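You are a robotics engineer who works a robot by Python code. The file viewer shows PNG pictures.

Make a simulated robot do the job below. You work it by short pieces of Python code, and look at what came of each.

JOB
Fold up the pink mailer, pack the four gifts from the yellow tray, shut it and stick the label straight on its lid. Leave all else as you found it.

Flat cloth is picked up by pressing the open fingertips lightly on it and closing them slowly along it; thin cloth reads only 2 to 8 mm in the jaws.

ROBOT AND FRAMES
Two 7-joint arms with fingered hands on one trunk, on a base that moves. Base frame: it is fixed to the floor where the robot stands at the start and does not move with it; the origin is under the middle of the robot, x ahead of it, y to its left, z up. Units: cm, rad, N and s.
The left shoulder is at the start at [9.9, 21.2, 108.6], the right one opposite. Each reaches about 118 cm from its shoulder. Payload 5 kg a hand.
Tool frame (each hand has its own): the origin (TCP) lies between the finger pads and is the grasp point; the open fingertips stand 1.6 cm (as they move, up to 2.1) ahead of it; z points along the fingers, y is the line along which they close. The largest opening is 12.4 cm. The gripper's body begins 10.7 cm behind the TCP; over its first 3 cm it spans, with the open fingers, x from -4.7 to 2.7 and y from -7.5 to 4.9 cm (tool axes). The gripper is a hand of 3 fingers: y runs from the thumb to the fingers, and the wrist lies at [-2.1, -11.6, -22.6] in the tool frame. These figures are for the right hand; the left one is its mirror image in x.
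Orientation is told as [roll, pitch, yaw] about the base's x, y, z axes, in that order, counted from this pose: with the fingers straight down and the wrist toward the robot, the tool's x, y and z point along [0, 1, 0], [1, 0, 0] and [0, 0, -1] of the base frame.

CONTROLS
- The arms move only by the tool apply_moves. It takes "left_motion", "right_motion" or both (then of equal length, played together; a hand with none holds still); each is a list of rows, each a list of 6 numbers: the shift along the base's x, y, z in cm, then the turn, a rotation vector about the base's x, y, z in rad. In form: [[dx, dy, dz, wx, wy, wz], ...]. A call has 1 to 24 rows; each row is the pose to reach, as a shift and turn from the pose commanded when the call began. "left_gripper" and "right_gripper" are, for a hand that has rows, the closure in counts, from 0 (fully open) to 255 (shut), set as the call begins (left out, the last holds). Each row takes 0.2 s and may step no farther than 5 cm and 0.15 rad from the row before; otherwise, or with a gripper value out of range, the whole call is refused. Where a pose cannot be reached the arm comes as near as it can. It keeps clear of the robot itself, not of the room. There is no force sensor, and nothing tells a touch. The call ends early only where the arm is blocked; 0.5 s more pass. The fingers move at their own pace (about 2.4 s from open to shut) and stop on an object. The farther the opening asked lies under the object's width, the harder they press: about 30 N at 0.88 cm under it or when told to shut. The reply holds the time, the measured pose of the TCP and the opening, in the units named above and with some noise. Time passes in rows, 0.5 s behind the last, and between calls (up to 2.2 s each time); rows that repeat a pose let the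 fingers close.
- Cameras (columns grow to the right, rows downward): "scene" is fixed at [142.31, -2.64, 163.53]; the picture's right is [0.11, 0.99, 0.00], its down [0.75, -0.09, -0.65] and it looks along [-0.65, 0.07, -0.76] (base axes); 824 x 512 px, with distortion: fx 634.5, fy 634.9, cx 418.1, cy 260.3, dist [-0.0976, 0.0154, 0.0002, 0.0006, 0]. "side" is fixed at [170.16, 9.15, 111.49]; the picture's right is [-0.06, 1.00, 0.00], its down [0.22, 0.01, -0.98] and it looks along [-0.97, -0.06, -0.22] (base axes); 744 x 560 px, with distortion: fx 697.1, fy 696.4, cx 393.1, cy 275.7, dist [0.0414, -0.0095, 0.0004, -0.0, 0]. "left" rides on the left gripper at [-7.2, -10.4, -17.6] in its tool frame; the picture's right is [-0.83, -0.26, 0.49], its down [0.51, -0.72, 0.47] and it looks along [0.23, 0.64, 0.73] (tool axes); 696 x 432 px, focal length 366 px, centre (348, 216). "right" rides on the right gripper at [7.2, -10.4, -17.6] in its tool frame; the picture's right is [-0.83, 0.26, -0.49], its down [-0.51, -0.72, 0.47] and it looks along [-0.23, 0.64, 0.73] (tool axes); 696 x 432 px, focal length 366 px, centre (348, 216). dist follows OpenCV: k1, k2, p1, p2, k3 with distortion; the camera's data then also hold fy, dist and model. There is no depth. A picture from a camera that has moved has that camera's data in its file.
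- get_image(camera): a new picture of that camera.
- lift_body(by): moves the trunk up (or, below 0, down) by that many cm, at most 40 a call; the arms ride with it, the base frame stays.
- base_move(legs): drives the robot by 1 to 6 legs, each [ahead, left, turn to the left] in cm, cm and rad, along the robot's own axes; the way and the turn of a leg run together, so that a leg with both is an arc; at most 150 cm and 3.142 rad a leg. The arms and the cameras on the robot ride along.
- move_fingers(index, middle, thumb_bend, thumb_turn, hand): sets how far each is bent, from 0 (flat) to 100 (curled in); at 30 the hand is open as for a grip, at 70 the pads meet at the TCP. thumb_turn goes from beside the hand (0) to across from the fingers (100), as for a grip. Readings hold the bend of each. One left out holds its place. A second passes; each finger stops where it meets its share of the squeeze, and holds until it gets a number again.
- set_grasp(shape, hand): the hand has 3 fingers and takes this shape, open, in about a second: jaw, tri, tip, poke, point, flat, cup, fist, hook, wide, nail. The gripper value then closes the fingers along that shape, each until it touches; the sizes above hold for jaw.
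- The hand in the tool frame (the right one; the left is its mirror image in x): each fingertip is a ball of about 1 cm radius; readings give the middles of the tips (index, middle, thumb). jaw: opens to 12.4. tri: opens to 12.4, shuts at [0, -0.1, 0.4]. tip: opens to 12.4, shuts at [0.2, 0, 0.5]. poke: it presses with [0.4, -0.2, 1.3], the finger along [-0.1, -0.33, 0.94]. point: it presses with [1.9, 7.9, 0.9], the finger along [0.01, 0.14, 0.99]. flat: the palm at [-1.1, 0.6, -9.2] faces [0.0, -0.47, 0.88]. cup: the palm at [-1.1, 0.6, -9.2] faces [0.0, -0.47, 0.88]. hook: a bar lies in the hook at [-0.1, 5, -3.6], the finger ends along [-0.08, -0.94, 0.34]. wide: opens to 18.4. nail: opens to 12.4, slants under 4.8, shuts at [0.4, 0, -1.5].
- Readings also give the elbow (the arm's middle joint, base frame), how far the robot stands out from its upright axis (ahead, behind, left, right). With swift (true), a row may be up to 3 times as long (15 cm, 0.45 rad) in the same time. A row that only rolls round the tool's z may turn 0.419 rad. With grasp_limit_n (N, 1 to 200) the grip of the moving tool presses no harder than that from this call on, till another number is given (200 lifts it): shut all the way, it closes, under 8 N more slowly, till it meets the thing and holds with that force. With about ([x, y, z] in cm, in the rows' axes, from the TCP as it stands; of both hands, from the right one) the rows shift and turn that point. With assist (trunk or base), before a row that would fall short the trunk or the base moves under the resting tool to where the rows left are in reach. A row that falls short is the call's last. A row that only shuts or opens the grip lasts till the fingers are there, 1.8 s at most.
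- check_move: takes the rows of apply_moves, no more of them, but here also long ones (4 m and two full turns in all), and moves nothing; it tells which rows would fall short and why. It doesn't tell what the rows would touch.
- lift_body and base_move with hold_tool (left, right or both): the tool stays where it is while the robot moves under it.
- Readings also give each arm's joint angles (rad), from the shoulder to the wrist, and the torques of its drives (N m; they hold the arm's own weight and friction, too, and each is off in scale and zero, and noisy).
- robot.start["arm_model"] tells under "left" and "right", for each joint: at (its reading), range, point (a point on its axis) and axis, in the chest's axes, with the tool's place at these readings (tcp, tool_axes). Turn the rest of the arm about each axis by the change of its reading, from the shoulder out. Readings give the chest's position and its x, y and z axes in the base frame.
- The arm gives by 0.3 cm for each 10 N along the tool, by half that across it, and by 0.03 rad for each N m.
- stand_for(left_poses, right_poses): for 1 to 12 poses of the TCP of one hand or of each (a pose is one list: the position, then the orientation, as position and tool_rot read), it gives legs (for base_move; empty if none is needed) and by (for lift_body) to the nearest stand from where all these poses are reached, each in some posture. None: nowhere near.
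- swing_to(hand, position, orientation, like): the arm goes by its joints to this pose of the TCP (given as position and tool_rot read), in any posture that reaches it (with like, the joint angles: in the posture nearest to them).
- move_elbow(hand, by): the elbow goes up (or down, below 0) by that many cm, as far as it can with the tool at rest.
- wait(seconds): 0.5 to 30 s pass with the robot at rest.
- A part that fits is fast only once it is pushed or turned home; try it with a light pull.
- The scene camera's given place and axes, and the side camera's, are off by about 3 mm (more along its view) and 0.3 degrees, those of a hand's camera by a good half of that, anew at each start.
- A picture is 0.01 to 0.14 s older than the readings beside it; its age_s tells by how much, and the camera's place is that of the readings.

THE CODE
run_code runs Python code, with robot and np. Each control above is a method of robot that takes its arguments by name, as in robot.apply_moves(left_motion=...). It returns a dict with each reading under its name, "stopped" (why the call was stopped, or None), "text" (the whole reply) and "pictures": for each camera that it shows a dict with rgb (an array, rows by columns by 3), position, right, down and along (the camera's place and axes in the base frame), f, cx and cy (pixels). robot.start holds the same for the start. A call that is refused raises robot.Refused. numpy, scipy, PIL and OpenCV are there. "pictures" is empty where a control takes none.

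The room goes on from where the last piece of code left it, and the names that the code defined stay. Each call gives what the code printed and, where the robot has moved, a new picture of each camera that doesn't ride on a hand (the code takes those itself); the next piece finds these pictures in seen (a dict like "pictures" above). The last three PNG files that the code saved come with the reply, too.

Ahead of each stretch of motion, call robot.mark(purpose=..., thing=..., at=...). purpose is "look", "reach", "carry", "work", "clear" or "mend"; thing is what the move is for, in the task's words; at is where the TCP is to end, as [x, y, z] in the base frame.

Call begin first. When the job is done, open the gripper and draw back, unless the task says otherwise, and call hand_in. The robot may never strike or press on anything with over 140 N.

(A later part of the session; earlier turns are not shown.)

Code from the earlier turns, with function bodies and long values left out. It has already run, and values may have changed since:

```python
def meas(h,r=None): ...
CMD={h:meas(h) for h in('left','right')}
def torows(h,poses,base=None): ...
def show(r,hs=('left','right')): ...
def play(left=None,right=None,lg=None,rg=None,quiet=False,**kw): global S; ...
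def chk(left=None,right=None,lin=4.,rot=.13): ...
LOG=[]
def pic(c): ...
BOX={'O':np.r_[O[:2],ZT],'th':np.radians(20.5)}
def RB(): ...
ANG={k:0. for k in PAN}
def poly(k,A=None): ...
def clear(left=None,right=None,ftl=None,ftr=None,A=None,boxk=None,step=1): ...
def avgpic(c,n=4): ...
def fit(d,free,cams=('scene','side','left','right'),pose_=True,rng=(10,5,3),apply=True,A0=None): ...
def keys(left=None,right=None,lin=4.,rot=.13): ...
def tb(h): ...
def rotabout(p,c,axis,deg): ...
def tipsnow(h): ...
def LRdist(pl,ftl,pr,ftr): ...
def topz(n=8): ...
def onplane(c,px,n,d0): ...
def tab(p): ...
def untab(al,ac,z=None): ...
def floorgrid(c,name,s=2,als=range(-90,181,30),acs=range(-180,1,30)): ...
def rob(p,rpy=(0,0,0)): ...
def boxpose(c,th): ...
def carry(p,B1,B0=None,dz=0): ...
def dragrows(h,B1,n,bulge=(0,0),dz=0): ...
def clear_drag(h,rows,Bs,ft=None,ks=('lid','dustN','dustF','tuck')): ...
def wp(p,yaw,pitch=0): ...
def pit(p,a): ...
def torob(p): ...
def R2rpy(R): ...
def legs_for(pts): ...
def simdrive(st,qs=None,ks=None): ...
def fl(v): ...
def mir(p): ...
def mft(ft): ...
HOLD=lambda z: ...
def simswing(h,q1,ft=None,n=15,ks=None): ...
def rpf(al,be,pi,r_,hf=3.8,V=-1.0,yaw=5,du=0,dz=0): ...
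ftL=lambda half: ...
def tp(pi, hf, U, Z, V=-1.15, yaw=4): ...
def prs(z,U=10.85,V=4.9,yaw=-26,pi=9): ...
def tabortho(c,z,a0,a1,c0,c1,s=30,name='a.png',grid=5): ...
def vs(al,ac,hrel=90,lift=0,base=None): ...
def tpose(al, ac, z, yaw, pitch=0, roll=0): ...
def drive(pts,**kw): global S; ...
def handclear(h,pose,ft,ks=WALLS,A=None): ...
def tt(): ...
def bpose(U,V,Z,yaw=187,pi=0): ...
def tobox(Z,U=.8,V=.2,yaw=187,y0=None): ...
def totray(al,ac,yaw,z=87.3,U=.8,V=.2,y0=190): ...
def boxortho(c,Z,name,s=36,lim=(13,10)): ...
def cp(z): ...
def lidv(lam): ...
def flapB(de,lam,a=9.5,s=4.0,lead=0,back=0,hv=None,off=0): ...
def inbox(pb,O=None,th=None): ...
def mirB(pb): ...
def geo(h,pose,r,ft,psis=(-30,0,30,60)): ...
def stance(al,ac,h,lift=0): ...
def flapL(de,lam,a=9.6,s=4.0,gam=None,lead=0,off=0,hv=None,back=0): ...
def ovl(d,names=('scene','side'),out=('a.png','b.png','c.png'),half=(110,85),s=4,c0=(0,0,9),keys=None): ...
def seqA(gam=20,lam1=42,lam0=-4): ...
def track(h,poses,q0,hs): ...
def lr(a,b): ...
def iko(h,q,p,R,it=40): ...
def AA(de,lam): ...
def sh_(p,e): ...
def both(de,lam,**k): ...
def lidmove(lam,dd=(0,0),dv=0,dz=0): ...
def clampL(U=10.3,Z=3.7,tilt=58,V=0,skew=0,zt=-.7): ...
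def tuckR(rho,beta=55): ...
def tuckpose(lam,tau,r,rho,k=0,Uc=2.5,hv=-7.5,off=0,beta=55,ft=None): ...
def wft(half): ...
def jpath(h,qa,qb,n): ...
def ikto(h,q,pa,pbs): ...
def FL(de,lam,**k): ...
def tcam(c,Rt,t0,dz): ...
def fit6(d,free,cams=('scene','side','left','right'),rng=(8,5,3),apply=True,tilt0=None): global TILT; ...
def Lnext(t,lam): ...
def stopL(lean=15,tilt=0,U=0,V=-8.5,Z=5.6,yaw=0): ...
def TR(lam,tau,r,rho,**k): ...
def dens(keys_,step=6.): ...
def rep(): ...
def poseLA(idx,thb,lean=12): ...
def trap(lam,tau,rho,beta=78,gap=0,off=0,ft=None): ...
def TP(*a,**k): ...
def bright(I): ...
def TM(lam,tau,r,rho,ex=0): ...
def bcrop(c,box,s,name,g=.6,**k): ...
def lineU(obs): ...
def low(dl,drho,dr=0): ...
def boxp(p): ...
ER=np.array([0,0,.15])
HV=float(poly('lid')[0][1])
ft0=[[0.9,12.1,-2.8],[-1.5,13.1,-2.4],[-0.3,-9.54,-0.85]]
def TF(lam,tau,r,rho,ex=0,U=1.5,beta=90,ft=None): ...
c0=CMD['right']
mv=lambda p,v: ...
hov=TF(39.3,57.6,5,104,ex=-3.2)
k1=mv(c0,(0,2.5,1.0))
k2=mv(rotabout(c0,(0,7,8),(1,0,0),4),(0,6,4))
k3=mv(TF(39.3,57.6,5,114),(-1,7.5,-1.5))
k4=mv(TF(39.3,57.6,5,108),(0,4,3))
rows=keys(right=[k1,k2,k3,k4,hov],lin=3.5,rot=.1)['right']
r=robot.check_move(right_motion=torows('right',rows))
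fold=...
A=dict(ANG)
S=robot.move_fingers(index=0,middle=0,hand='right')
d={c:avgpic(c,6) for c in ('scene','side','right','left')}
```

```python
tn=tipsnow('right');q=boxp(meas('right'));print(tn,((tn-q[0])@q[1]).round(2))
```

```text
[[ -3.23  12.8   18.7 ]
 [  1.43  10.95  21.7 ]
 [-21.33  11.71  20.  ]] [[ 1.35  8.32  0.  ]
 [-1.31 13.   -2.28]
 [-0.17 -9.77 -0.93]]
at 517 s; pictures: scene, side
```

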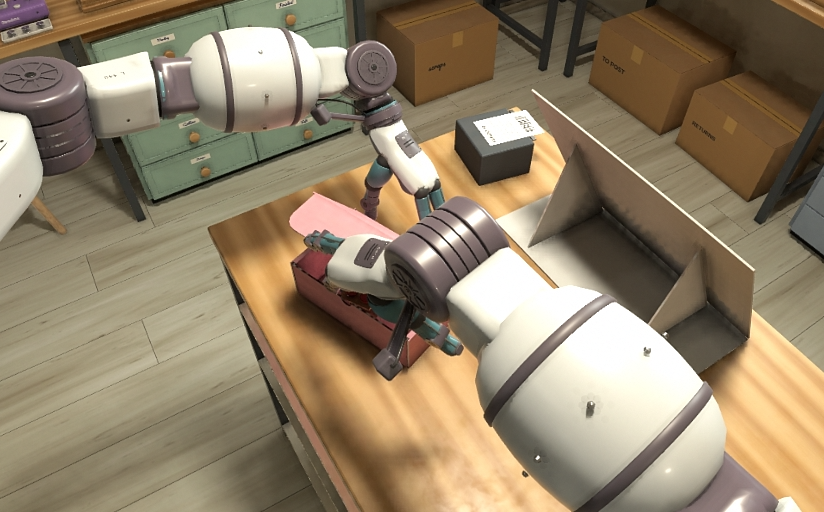

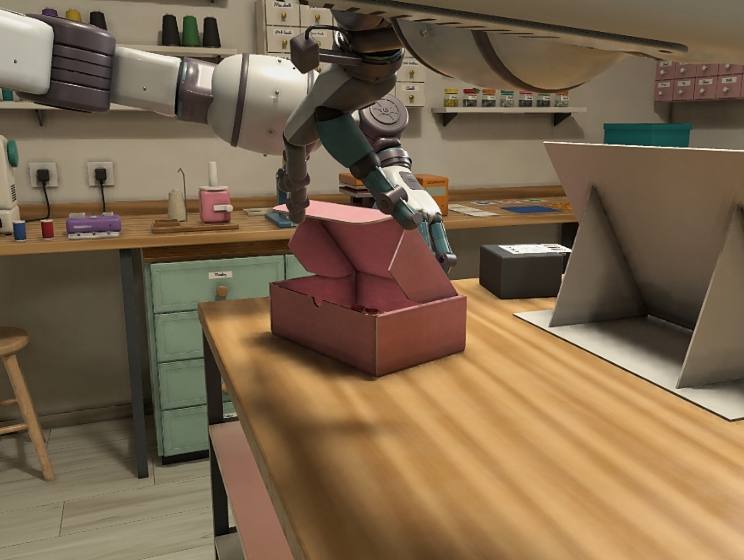

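```python
S=robot.move_fingers(index=0,hand='right');show(S,['right']);print(S['right_fingertips'])
if S['right_bend'][0]>4:
    S=robot.move_fingers(index=0,hand='right');show(S,['right']);print(S['right_fingertips'])
```

```text
right [ 95.79  -0.4  101.19] [-0.31 -0.   -2.36] err [-0.04  0.05  0.02] 0.004 w 17.86 [14.0, 0.0, 3.0, 99.0] elb [145.62, 26.23, 116.88]
[[1.35, 9.7, -0.85], [-1.52, 13.08, -2.45], [-0.22, -9.66, -0.99]]
right [ 95.79  -0.41 101.19] [-0.31 -0.   -2.36] err [-0.04  0.04  0.02] 0.004 w 19.15 [6.0, 0.0, 3.0, 99.0] elb [145.42, 25.9, 116.78]
[[1.5, 10.94, -1.97], [-1.52, 13.08, -2.45], [-0.22, -9.66, -0.99]]
at 520 s; pictures: scene, side
```

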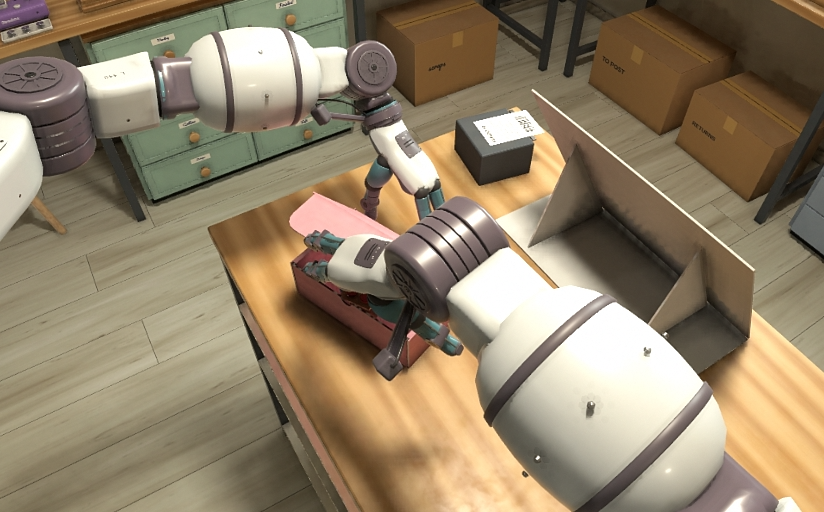

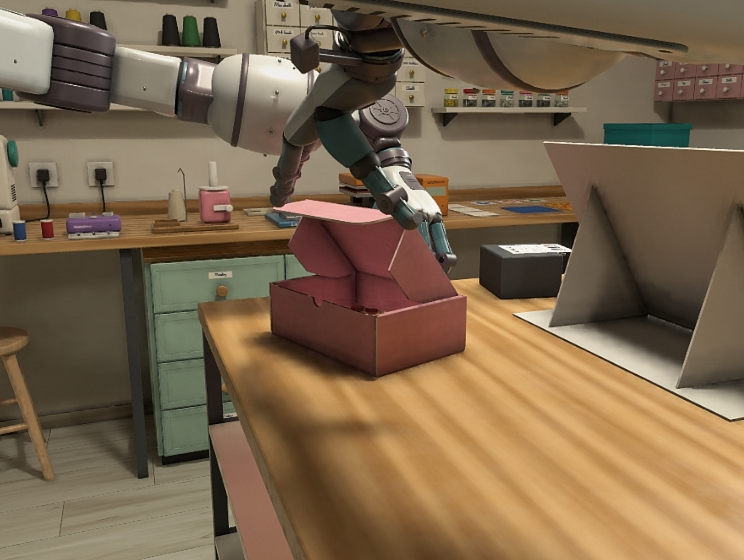

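```python
ft0=[list(f) for f in S['right_fingertips']];HV=-7.25;ER=np.array([0.03,0.0,0.05])
F_=lambda lam,tau,r,rho,ex:TF(lam,tau,r,rho,ex,U=1.5,beta=94,ft=ft0)
ks=[F_(39.1,56.9,4.8,108,-2.2),F_(39.1,56.9,4.8,108,-.5),F_(43,58,4.8,110,0),F_(50,61,4.8,116,.05),F_(56,66,4.75,123,.1),F_(57,74,4.7,128,.25),F_(57,83,4.6,133,.4),F_(57,92,4.55,137,.55)]
rows=keys(right=ks,lin=1.7,rot=.07)['right'];print(len(rows))
for p in rows:
    q=boxp(p);print([(q[0]+q[1]@np.array(f)).round(1).tolist() for f in ft0])
r=robot.check_move(right_motion=torows('right',rows));print(r['text'][:100])
clear(right=rows,ftr=ft0,boxk=['front','outF','outN'])
def look(lam,tau,cams=('scene','side','left','right')):
    global d
    d={c:avgpic(c,4) for c in cams};d['S']=S;LOG.append(d)
    ANG.update(lid=lam+90-ANG['back'],tuck=tau)
    fit(d,['lid','tuck','back'],cams,rng=(7,4,2.5));rep()
    t_=tb('right')[1];cr=poly('lid')[2];lam=ANG['lid']+ANG['back']-90;t,m=lidv(lam+ANG['tuck'])
    print('middle',t_,'r %.2f h %.2f'%((t_-cr)[1:]@t[1:],-(t_-cr)[1:]@m[1:]),S['right_fingertips'],'hinge',poly('lid')[0].round(2))
    ovl(d,('scene','side','right'),keys=['lid','tuck','front','outN'],c0=(0,3,9))
if r['text'].startswith('every row'):
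    robot.mark(purpose='work',thing='tuck flap of the pink mailer',at=rows[-1][0].tolist())
    play(right=rows);look(57,92)
```

```text
15
[[-0.6, 12.3, 20.3], [1.5, 9.6, 21.7], [-21.2, 10.6, 20.4]]
[[-0.6, 11.0, 20.2], [1.5, 8.2, 21.4], [-21.3, 9.4, 20.7]]
[[-0.6, 9.7, 20.0], [1.5, 6.9, 21.2], [-21.3, 8.2, 21.0]]
[[-0.6, 9.5, 18.3], [1.5, 6.7, 19.5], [-21.3, 8.0, 19.3]]
[[-0.6, 9.8, 17.5], [1.5, 7.1, 18.8], [-21.3, 8.4, 18.5]]
[[-0.6, 10.2, 16.6], [1.5, 7.4, 18.0], [-21.3, 8.7, 17.7]]
[[-0.6, 10.7, 15.4], [1.5, 8.0, 16.9], [-21.3, 9.2, 16.5]]
[[-0.6, 11.1, 14.2], [1.5, 8.6, 15.8], [-21.3, 9.8, 15.4]]
[[-0.6, 11.3, 13.0], [1.5, 8.9, 14.8], [-21.3, 10.0, 14.2]]
[[-0.6, 11.5, 11.8], [1.5, 9.1, 13.7], [-21.3, 10.3, 13.1]]
[[-0.6, 11.2, 11.2], [1.5, 9.0, 13.2], [-21.3, 10.1, 12.6]]
[[-0.6, 11.0, 10.6], [1.5, 8.8, 12.7], [-21.3, 9.9, 12.0]]
[[-0.6, 10.6, 10.2], [1.5, 8.5, 12.4], [-21.3, 9.6, 11.7]]
[[-0.6, 10.2, 9.8], [1.5, 8.2, 12.1], [-21.3, 9.2, 11.3]]
[[-0.6, 9.3, 9.1], [1.5, 7.5, 11.6], [-21.3, 8.5, 10.7]]
every row is in reach
right fingertips at the last pose, as now bent (base frame): [[86.6, -6.4, 91.
right q [ 1.7   0.65 -1.51  2.2   0.48 -0.96 -0.11] elbow [147.01  24.55 108.43]
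{'r:front': (1.7, 'index', 14), 'L-R': (15.2, 'palm', 'middle', 3)}
right [93.02  2.65 91.57] [-0.82  0.04 -2.4 ] err [0.07 0.04 0.05] 0.010 w 20.18 [0.0, 0.0, 3.0, 99.0] elb [147.18, 24.61, 108.85]
fit n 722 med 0.74 shift [-0.07 -0.26] dth 0.57 {'lid': (np.float64(59.6), np.float64(0.4)), 'tuck': (np.float64(83.6), np.float64(1.4)), 'back': (np.float64(89.3), np.float64(0.3))}
lam 59.0 tau 83.6 index [ 0.5  10.38  9.88] r 7.36 h 1.28 crease [ 4.89 14.95] tip [8.96 9.63] front top [7.25 7.4 ] left [-8.52 -8.69] [1.55, 11.95, -2.97]
middle [ 2.08  8.02 12.57] r 3.79 h 1.04 [[1.55, 11.95, -2.97], [-2.02, 13.54, -3.2], [-0.22, -9.66, -0.99]] hinge [-10.55  -7.49   7.5 ]
at 524 s; pictures: scene, side, a.png, b.png, c.png
```

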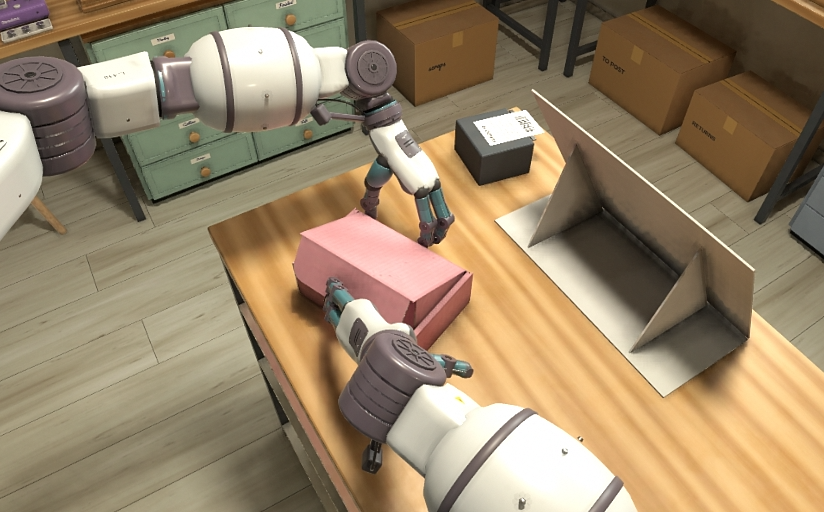

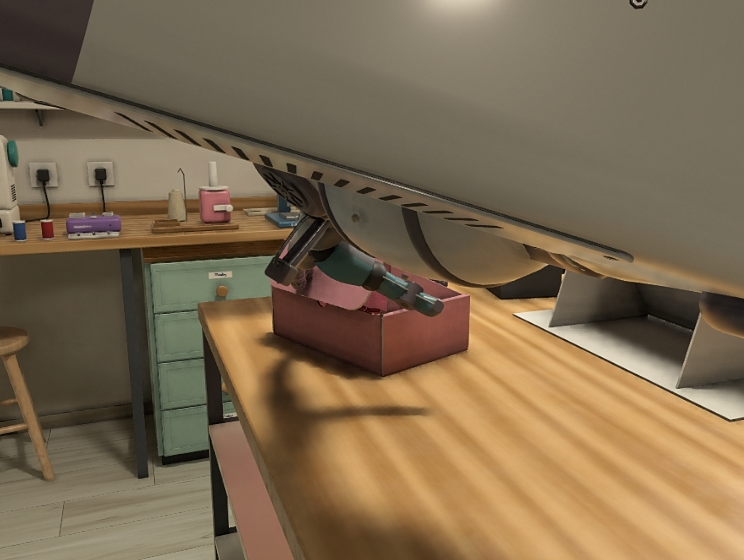

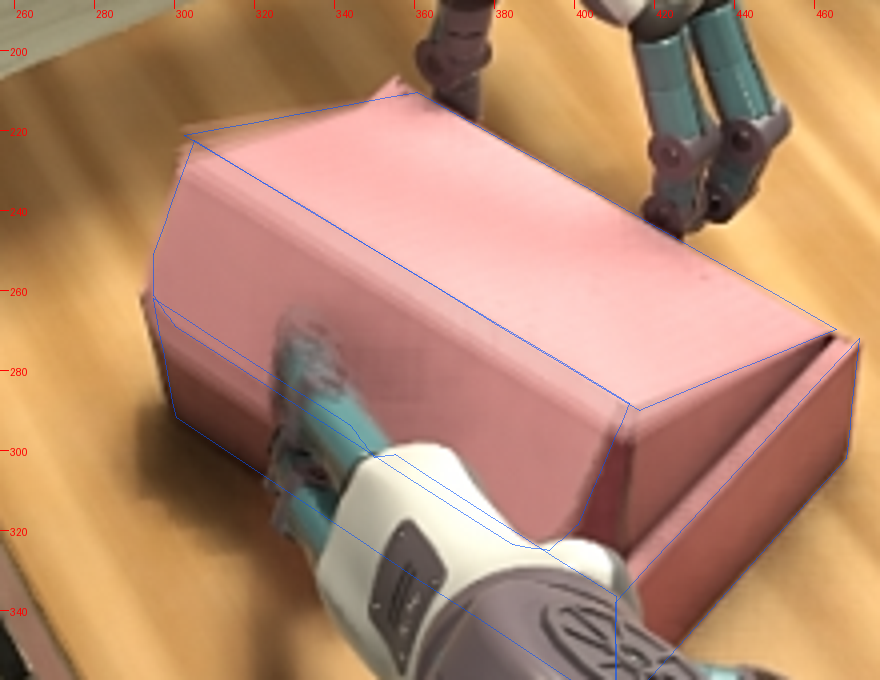

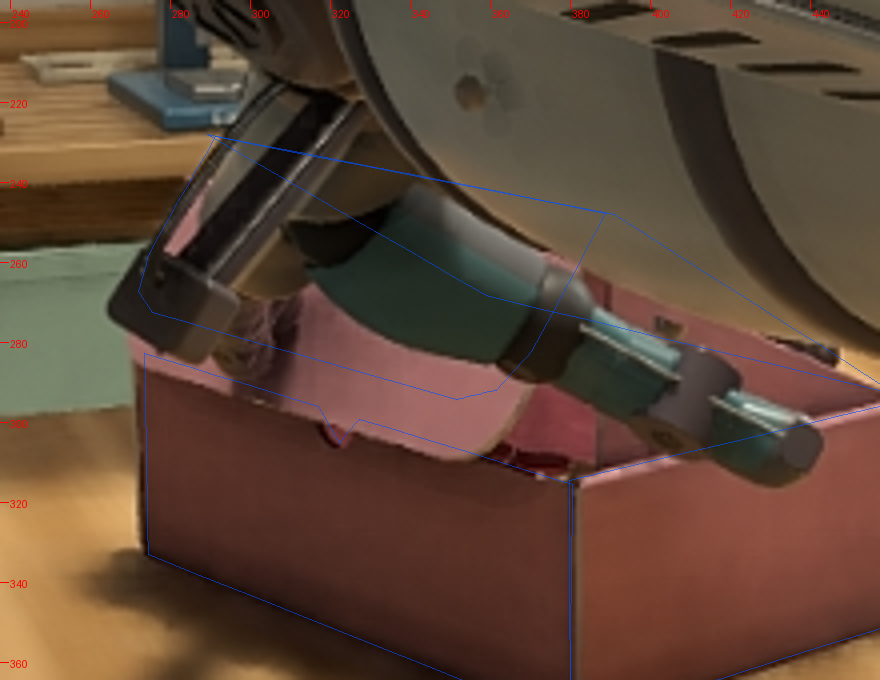

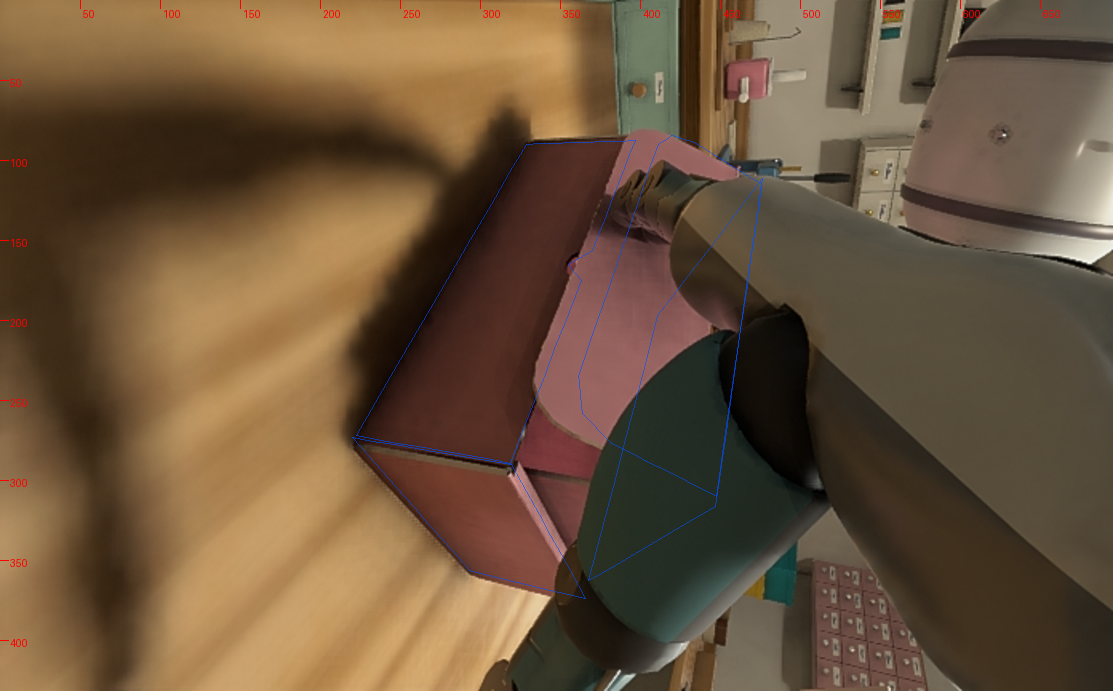

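```python
tn=tipsnow('right');print(tn)
look(66,85)
print(tipsnow('right'))
```

```text
[[  0.47  10.37   9.6 ]
 [  1.51   8.59  10.6 ]
 [-21.18   8.93  10.7 ]]
fit n 770 med 0.59 shift [-0.01 -0.28] dth 0.65 {'lid': (np.float64(64.6), np.float64(0.3)), 'tuck': (np.float64(77.8), np.float64(0.8)), 'back': (np.float64(91.5), np.float64(0.3))}
lam 66.1 tau 77.8 index [ 0.63 10.66  9.88] r 5.55 h 1.71 crease [ 6.01 13.35] tip [9.96 7.94] front top [7.25 7.4 ] left [-8.22 -8.51] [1.55, 11.95, -2.97]
middle [ 2.18  8.28 12.57] r 1.97 h 1.38 [[1.55, 11.95, -2.97], [-2.02, 13.54, -3.2], [-0.22, -9.66, -0.99]] hinge [-10.55  -7.2    7.5 ]
[[  0.6   10.64   9.6 ]
 [  1.62   8.85  10.6 ]
 [-21.07   9.45  10.7 ]]
at 524 s; pictures: scene, side, a.png, b.png, c.png
```

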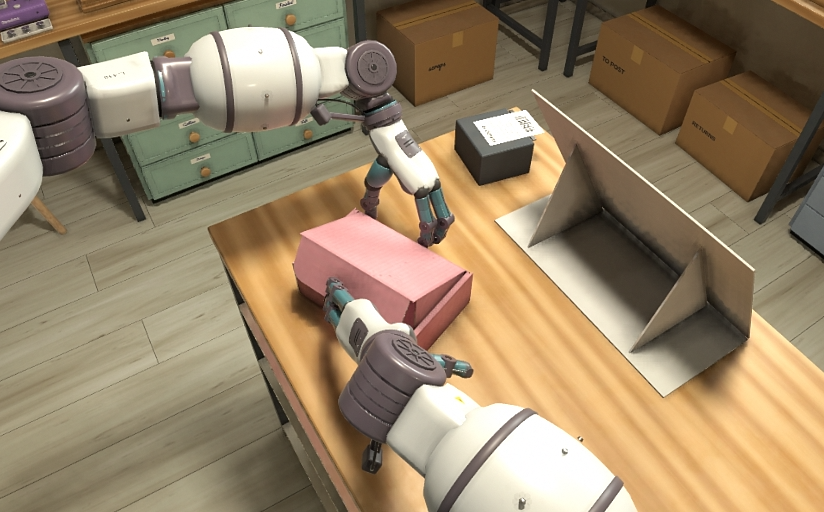

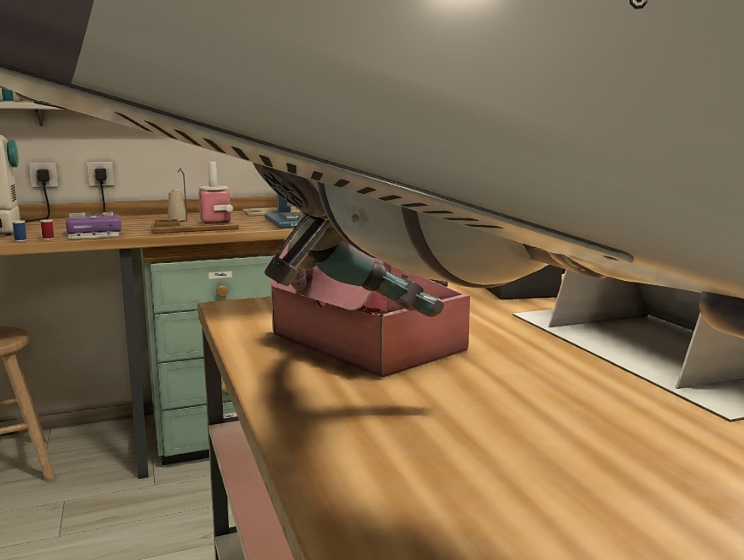

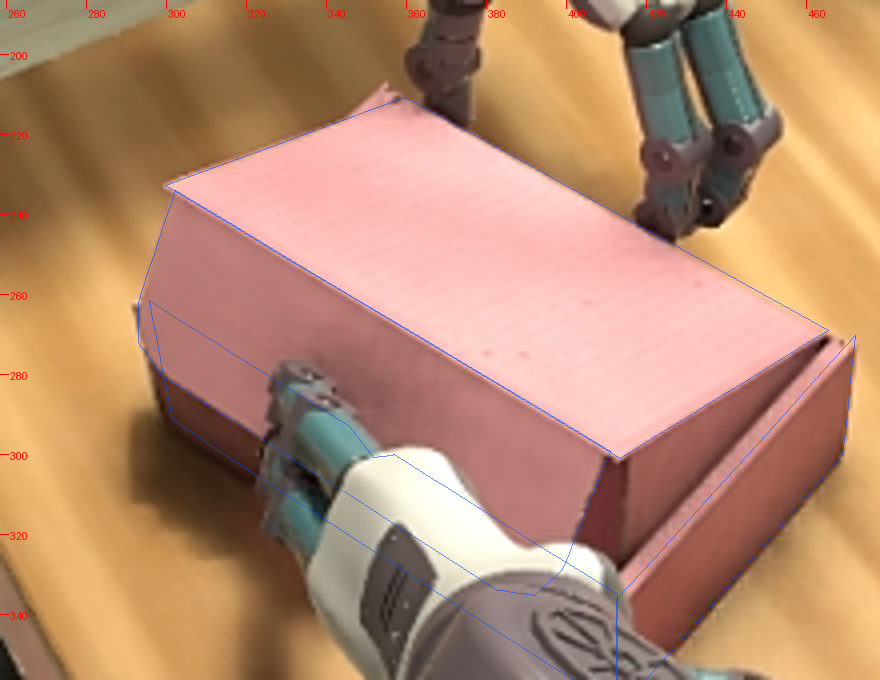

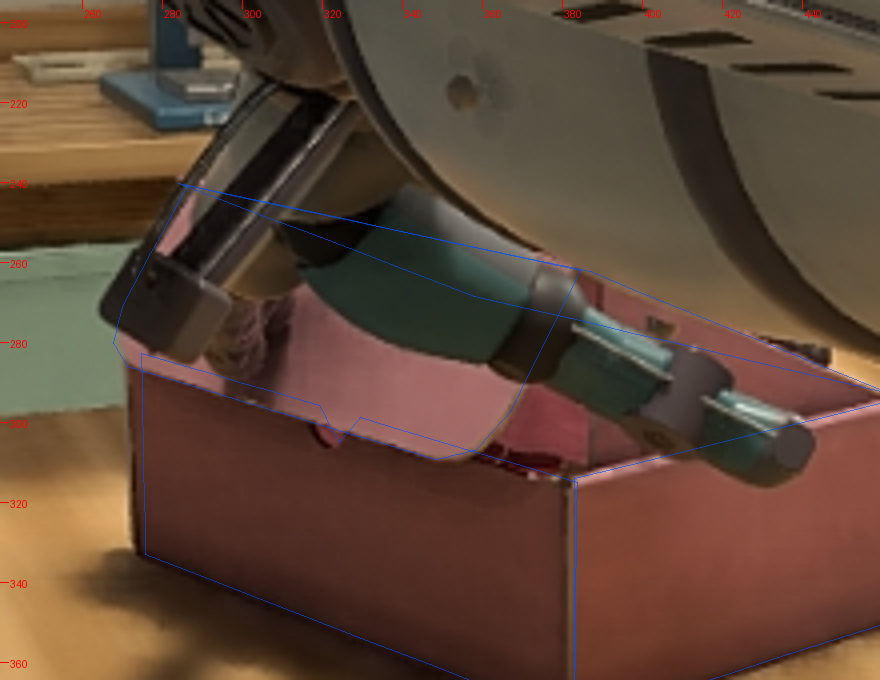

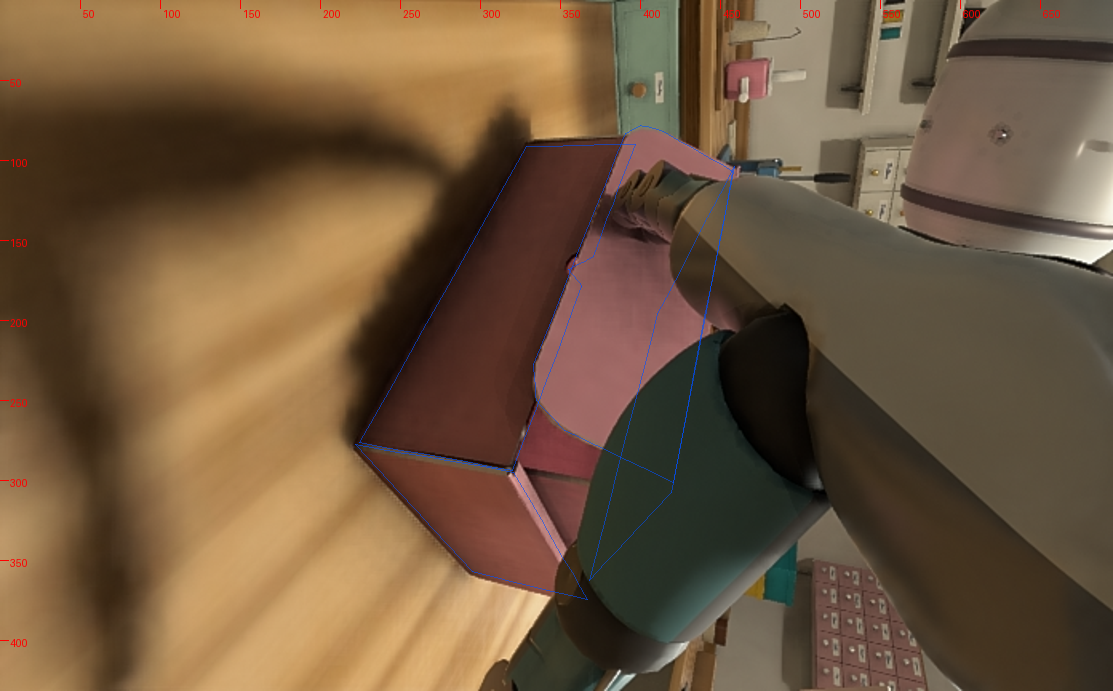

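```python
q=boxp(meas('right'));tn=tipsnow('right');print(((tn-q[0])@q[1]).round(2))
def ballp(lam,tau,r,ex=0):
    e,n=lidv(lam);t,m=lidv(lam+tau);return 14.4*e+r*t-(.98-ex)*m
H0=CMD['right'];B0=ballp(66,79,3.85)
st=[(64,82,3.83,.1),(61.5,87,3.8,.2),(59.5,93,3.72,.3),(58,99,3.63,.42),(58,105,3.55,.55)]
ks=[mv(H0,ballp(*a)-B0) for a in st];print([(ballp(*a)-B0).round(2) for a in st])
rows=keys(right=ks,lin=.7)['right']
robot.mark(purpose='work',thing='tuck flap of the pink mailer',at=rows[-1][0].tolist())
play(right=rows)
for _ in range(10): pic('scene')
look(58,104);q=boxp(meas('right'));tn=tipsnow('right');print(tn,((tn-q[0])@q[1]).round(2))
```

```text
[[ 1.74 11.93 -2.76]
 [-0.2  13.03 -2.22]
 [-0.19 -9.64 -1.02]]
[array([ 0.  , -0.35,  0.36]), array([ 0.  , -0.86,  0.77]), array([ 0.  , -1.44,  1.06]), array([ 0.  , -2.02,  1.24]), array([ 0.  , -2.51,  1.1 ])]
right [91.1   4.26 92.73] [-0.82  0.04 -2.38] err [-0.04 -0.08  0.11] 0.022 w 20.18 [0.0, 0.0, 3.0, 99.0] elb [146.8, 24.68, 109.7]
fit n 962 med 0.68 shift [-0.05 -0.14] dth -0.04 {'lid': (np.float64(55.0), np.float64(0.3)), 'tuck': (np.float64(107.4), np.float64(0.7)), 'back': (np.float64(91.9), np.float64(0.2))}
lam 56.8 tau 107.4 index [ 0.8   8.46 11.07] r 5.12 h 2.21 crease [ 4.94 15.4 ] tip [6.76 8.95] front top [7.25 7.4 ] left [-8.16 -8.43] [1.55, 11.95, -2.97]
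middle [ 1.65  5.9  12.23] r 3.31 h 0.07 [[1.55, 11.95, -2.97], [-1.05, 12.88, -1.96], [-0.22, -9.66, -0.99]] hinge [-10.55  -7.16   7.5 ]
[[  0.66   8.31  10.7 ]
 [  1.     4.62  12.8 ]
 [-21.02   7.1   11.8 ]] [[ 1.71 11.83 -2.6 ]
 [-2.34 12.28 -1.38]
 [-0.06 -9.78 -1.09]]
at 530 s; pictures: scene, side, a.png, b.png, c.png
```

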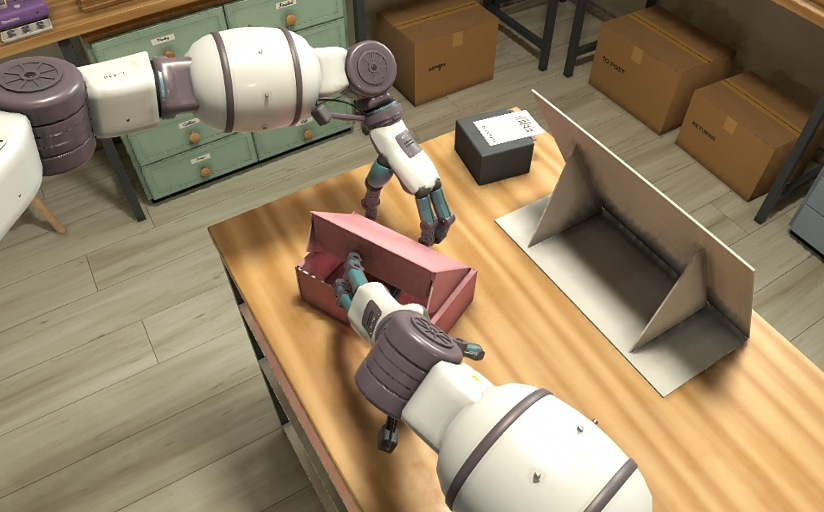

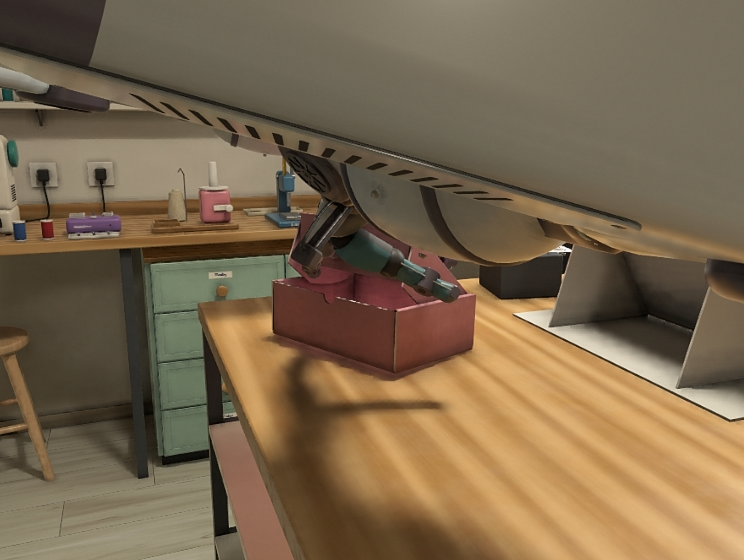

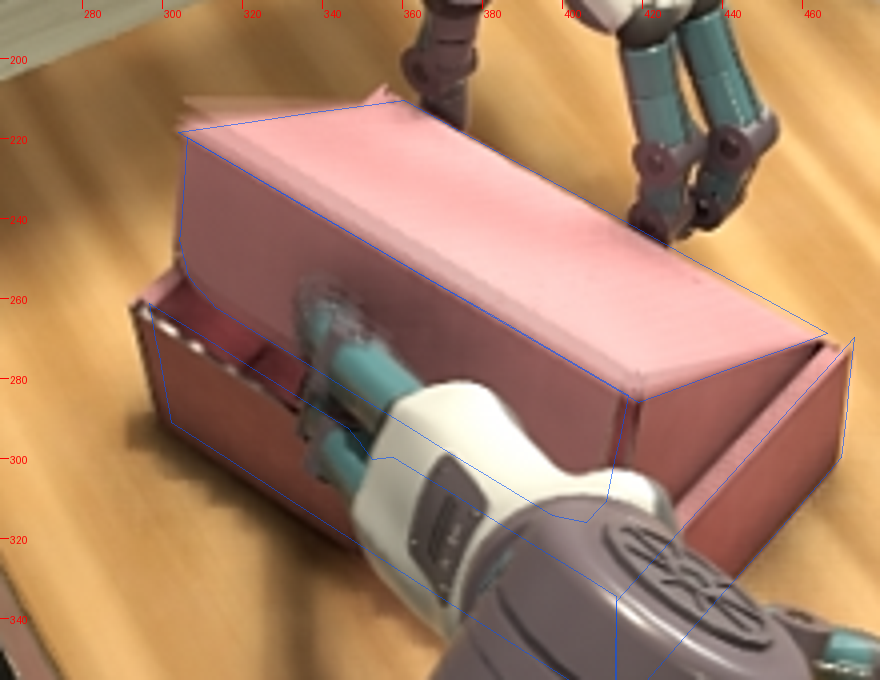

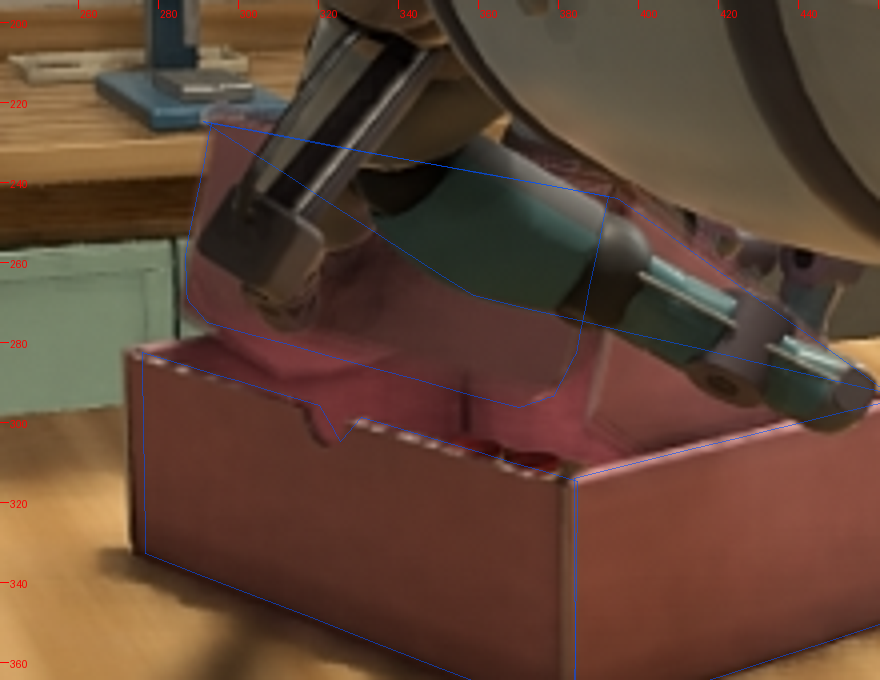

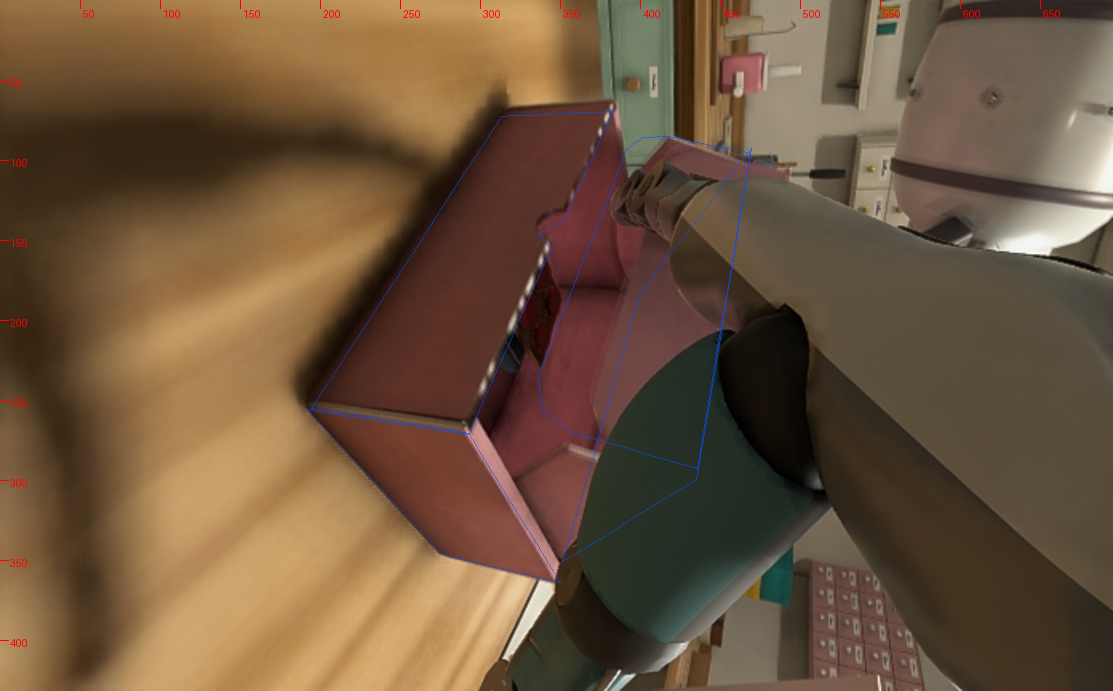

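```python
q=boxp(meas('right'));tn=tipsnow('right');print(tn,((tn-q[0])@q[1]).round(2),tipsnow('left'))
d={c:avgpic(c,4) for c in ('scene','side','left','right')};d['S']=S;LOG.append(d)
ovl(d,('scene','side','right'),keys=['lid','tuck','front','outN'],c0=(0,3,9))
```

```text
[[  0.66   8.31  10.7 ]
 [  1.36   5.25  12.4 ]
 [-21.02   7.1   11.8 ]] [[ 1.71 11.83 -2.6 ]
 [-1.62 12.62 -1.59]
 [-0.06 -9.78 -1.09]] [[ -1.48  -7.84   5.9 ]
 [ -1.25 -10.11   5.3 ]
 [  9.34  -8.01   6.2 ]]
at 533 s; pictures: scene, side, a.png, b.png, c.png
```

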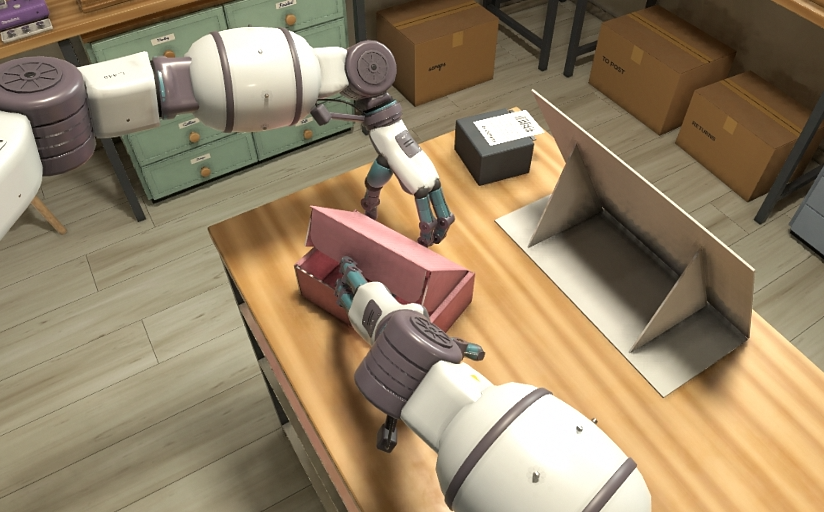

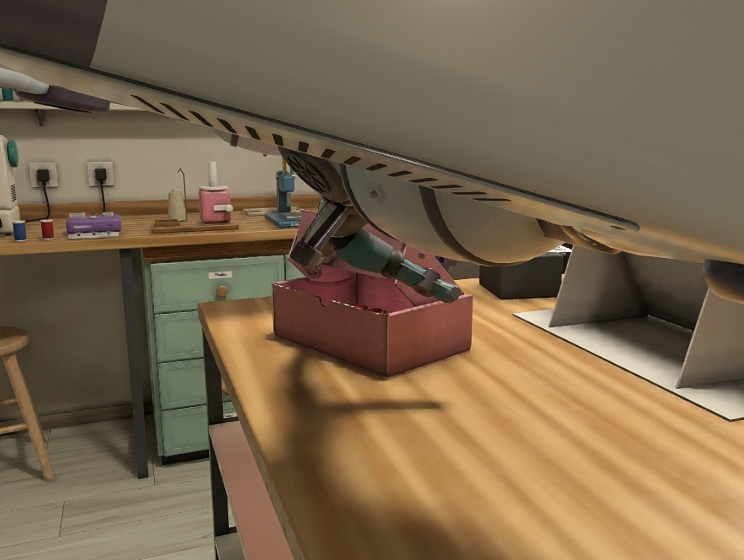

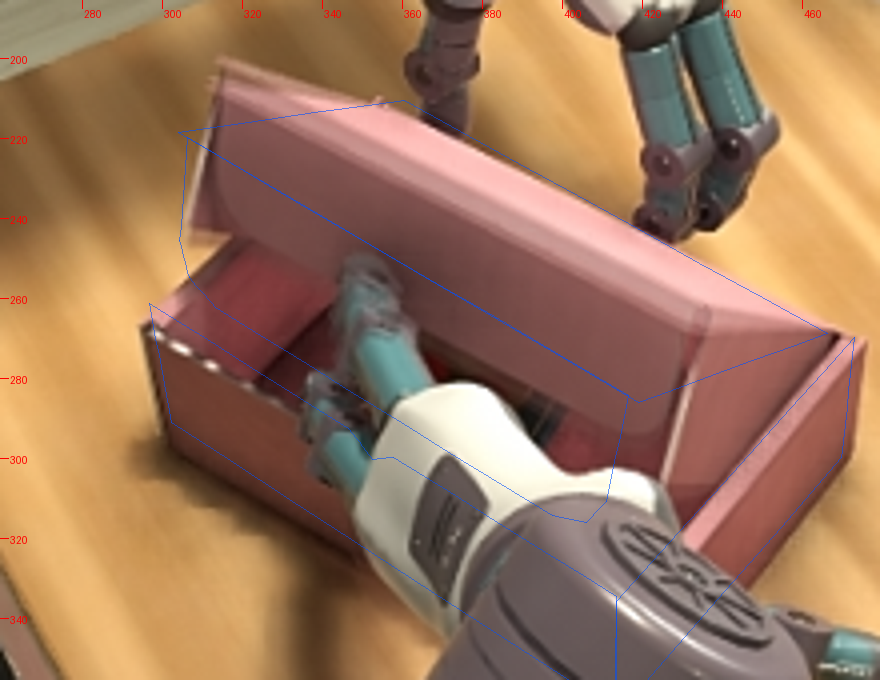

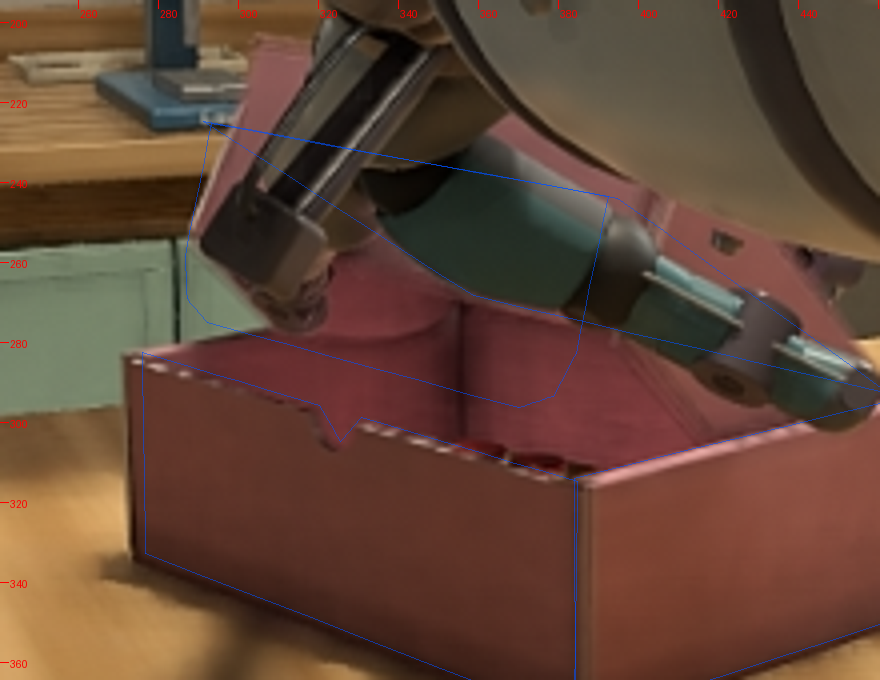

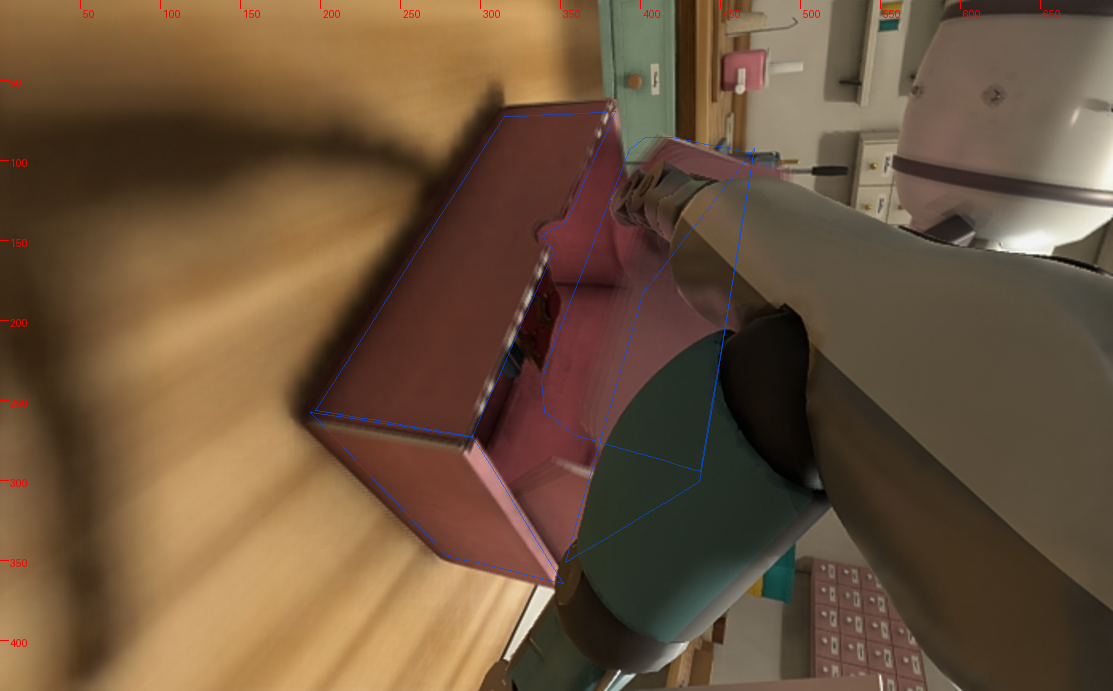

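```python
q=boxp(meas('right'));tn=tipsnow('right');print(tn,((tn-q[0])@q[1]).round(2))
d={c:pic(c) for c in ('scene','side','right')};d['S']=S;LOG.append(d)
tn=tipsnow('right');print(tn,((tn-q[0])@q[1]).round(2))
ovl(d,('scene','side','right'),keys=['front','outN'],c0=(0,3,9))
```

```text
[[  0.66   8.31  10.7 ]
 [  1.42   4.76  13.1 ]
 [-21.02   7.1   11.8 ]] [[ 1.71 11.83 -2.6 ]
 [-2.46 12.68 -1.71]
 [-0.06 -9.78 -1.09]]
[[  0.66   8.31  10.7 ]
 [  1.42   4.76  13.1 ]
 [-21.02   7.1   11.8 ]] [[ 1.71 11.83 -2.6 ]
 [-2.46 12.68 -1.71]
 [-0.06 -9.78 -1.09]]
at 534 s; pictures: scene, side, a.png, b.png, c.png
```

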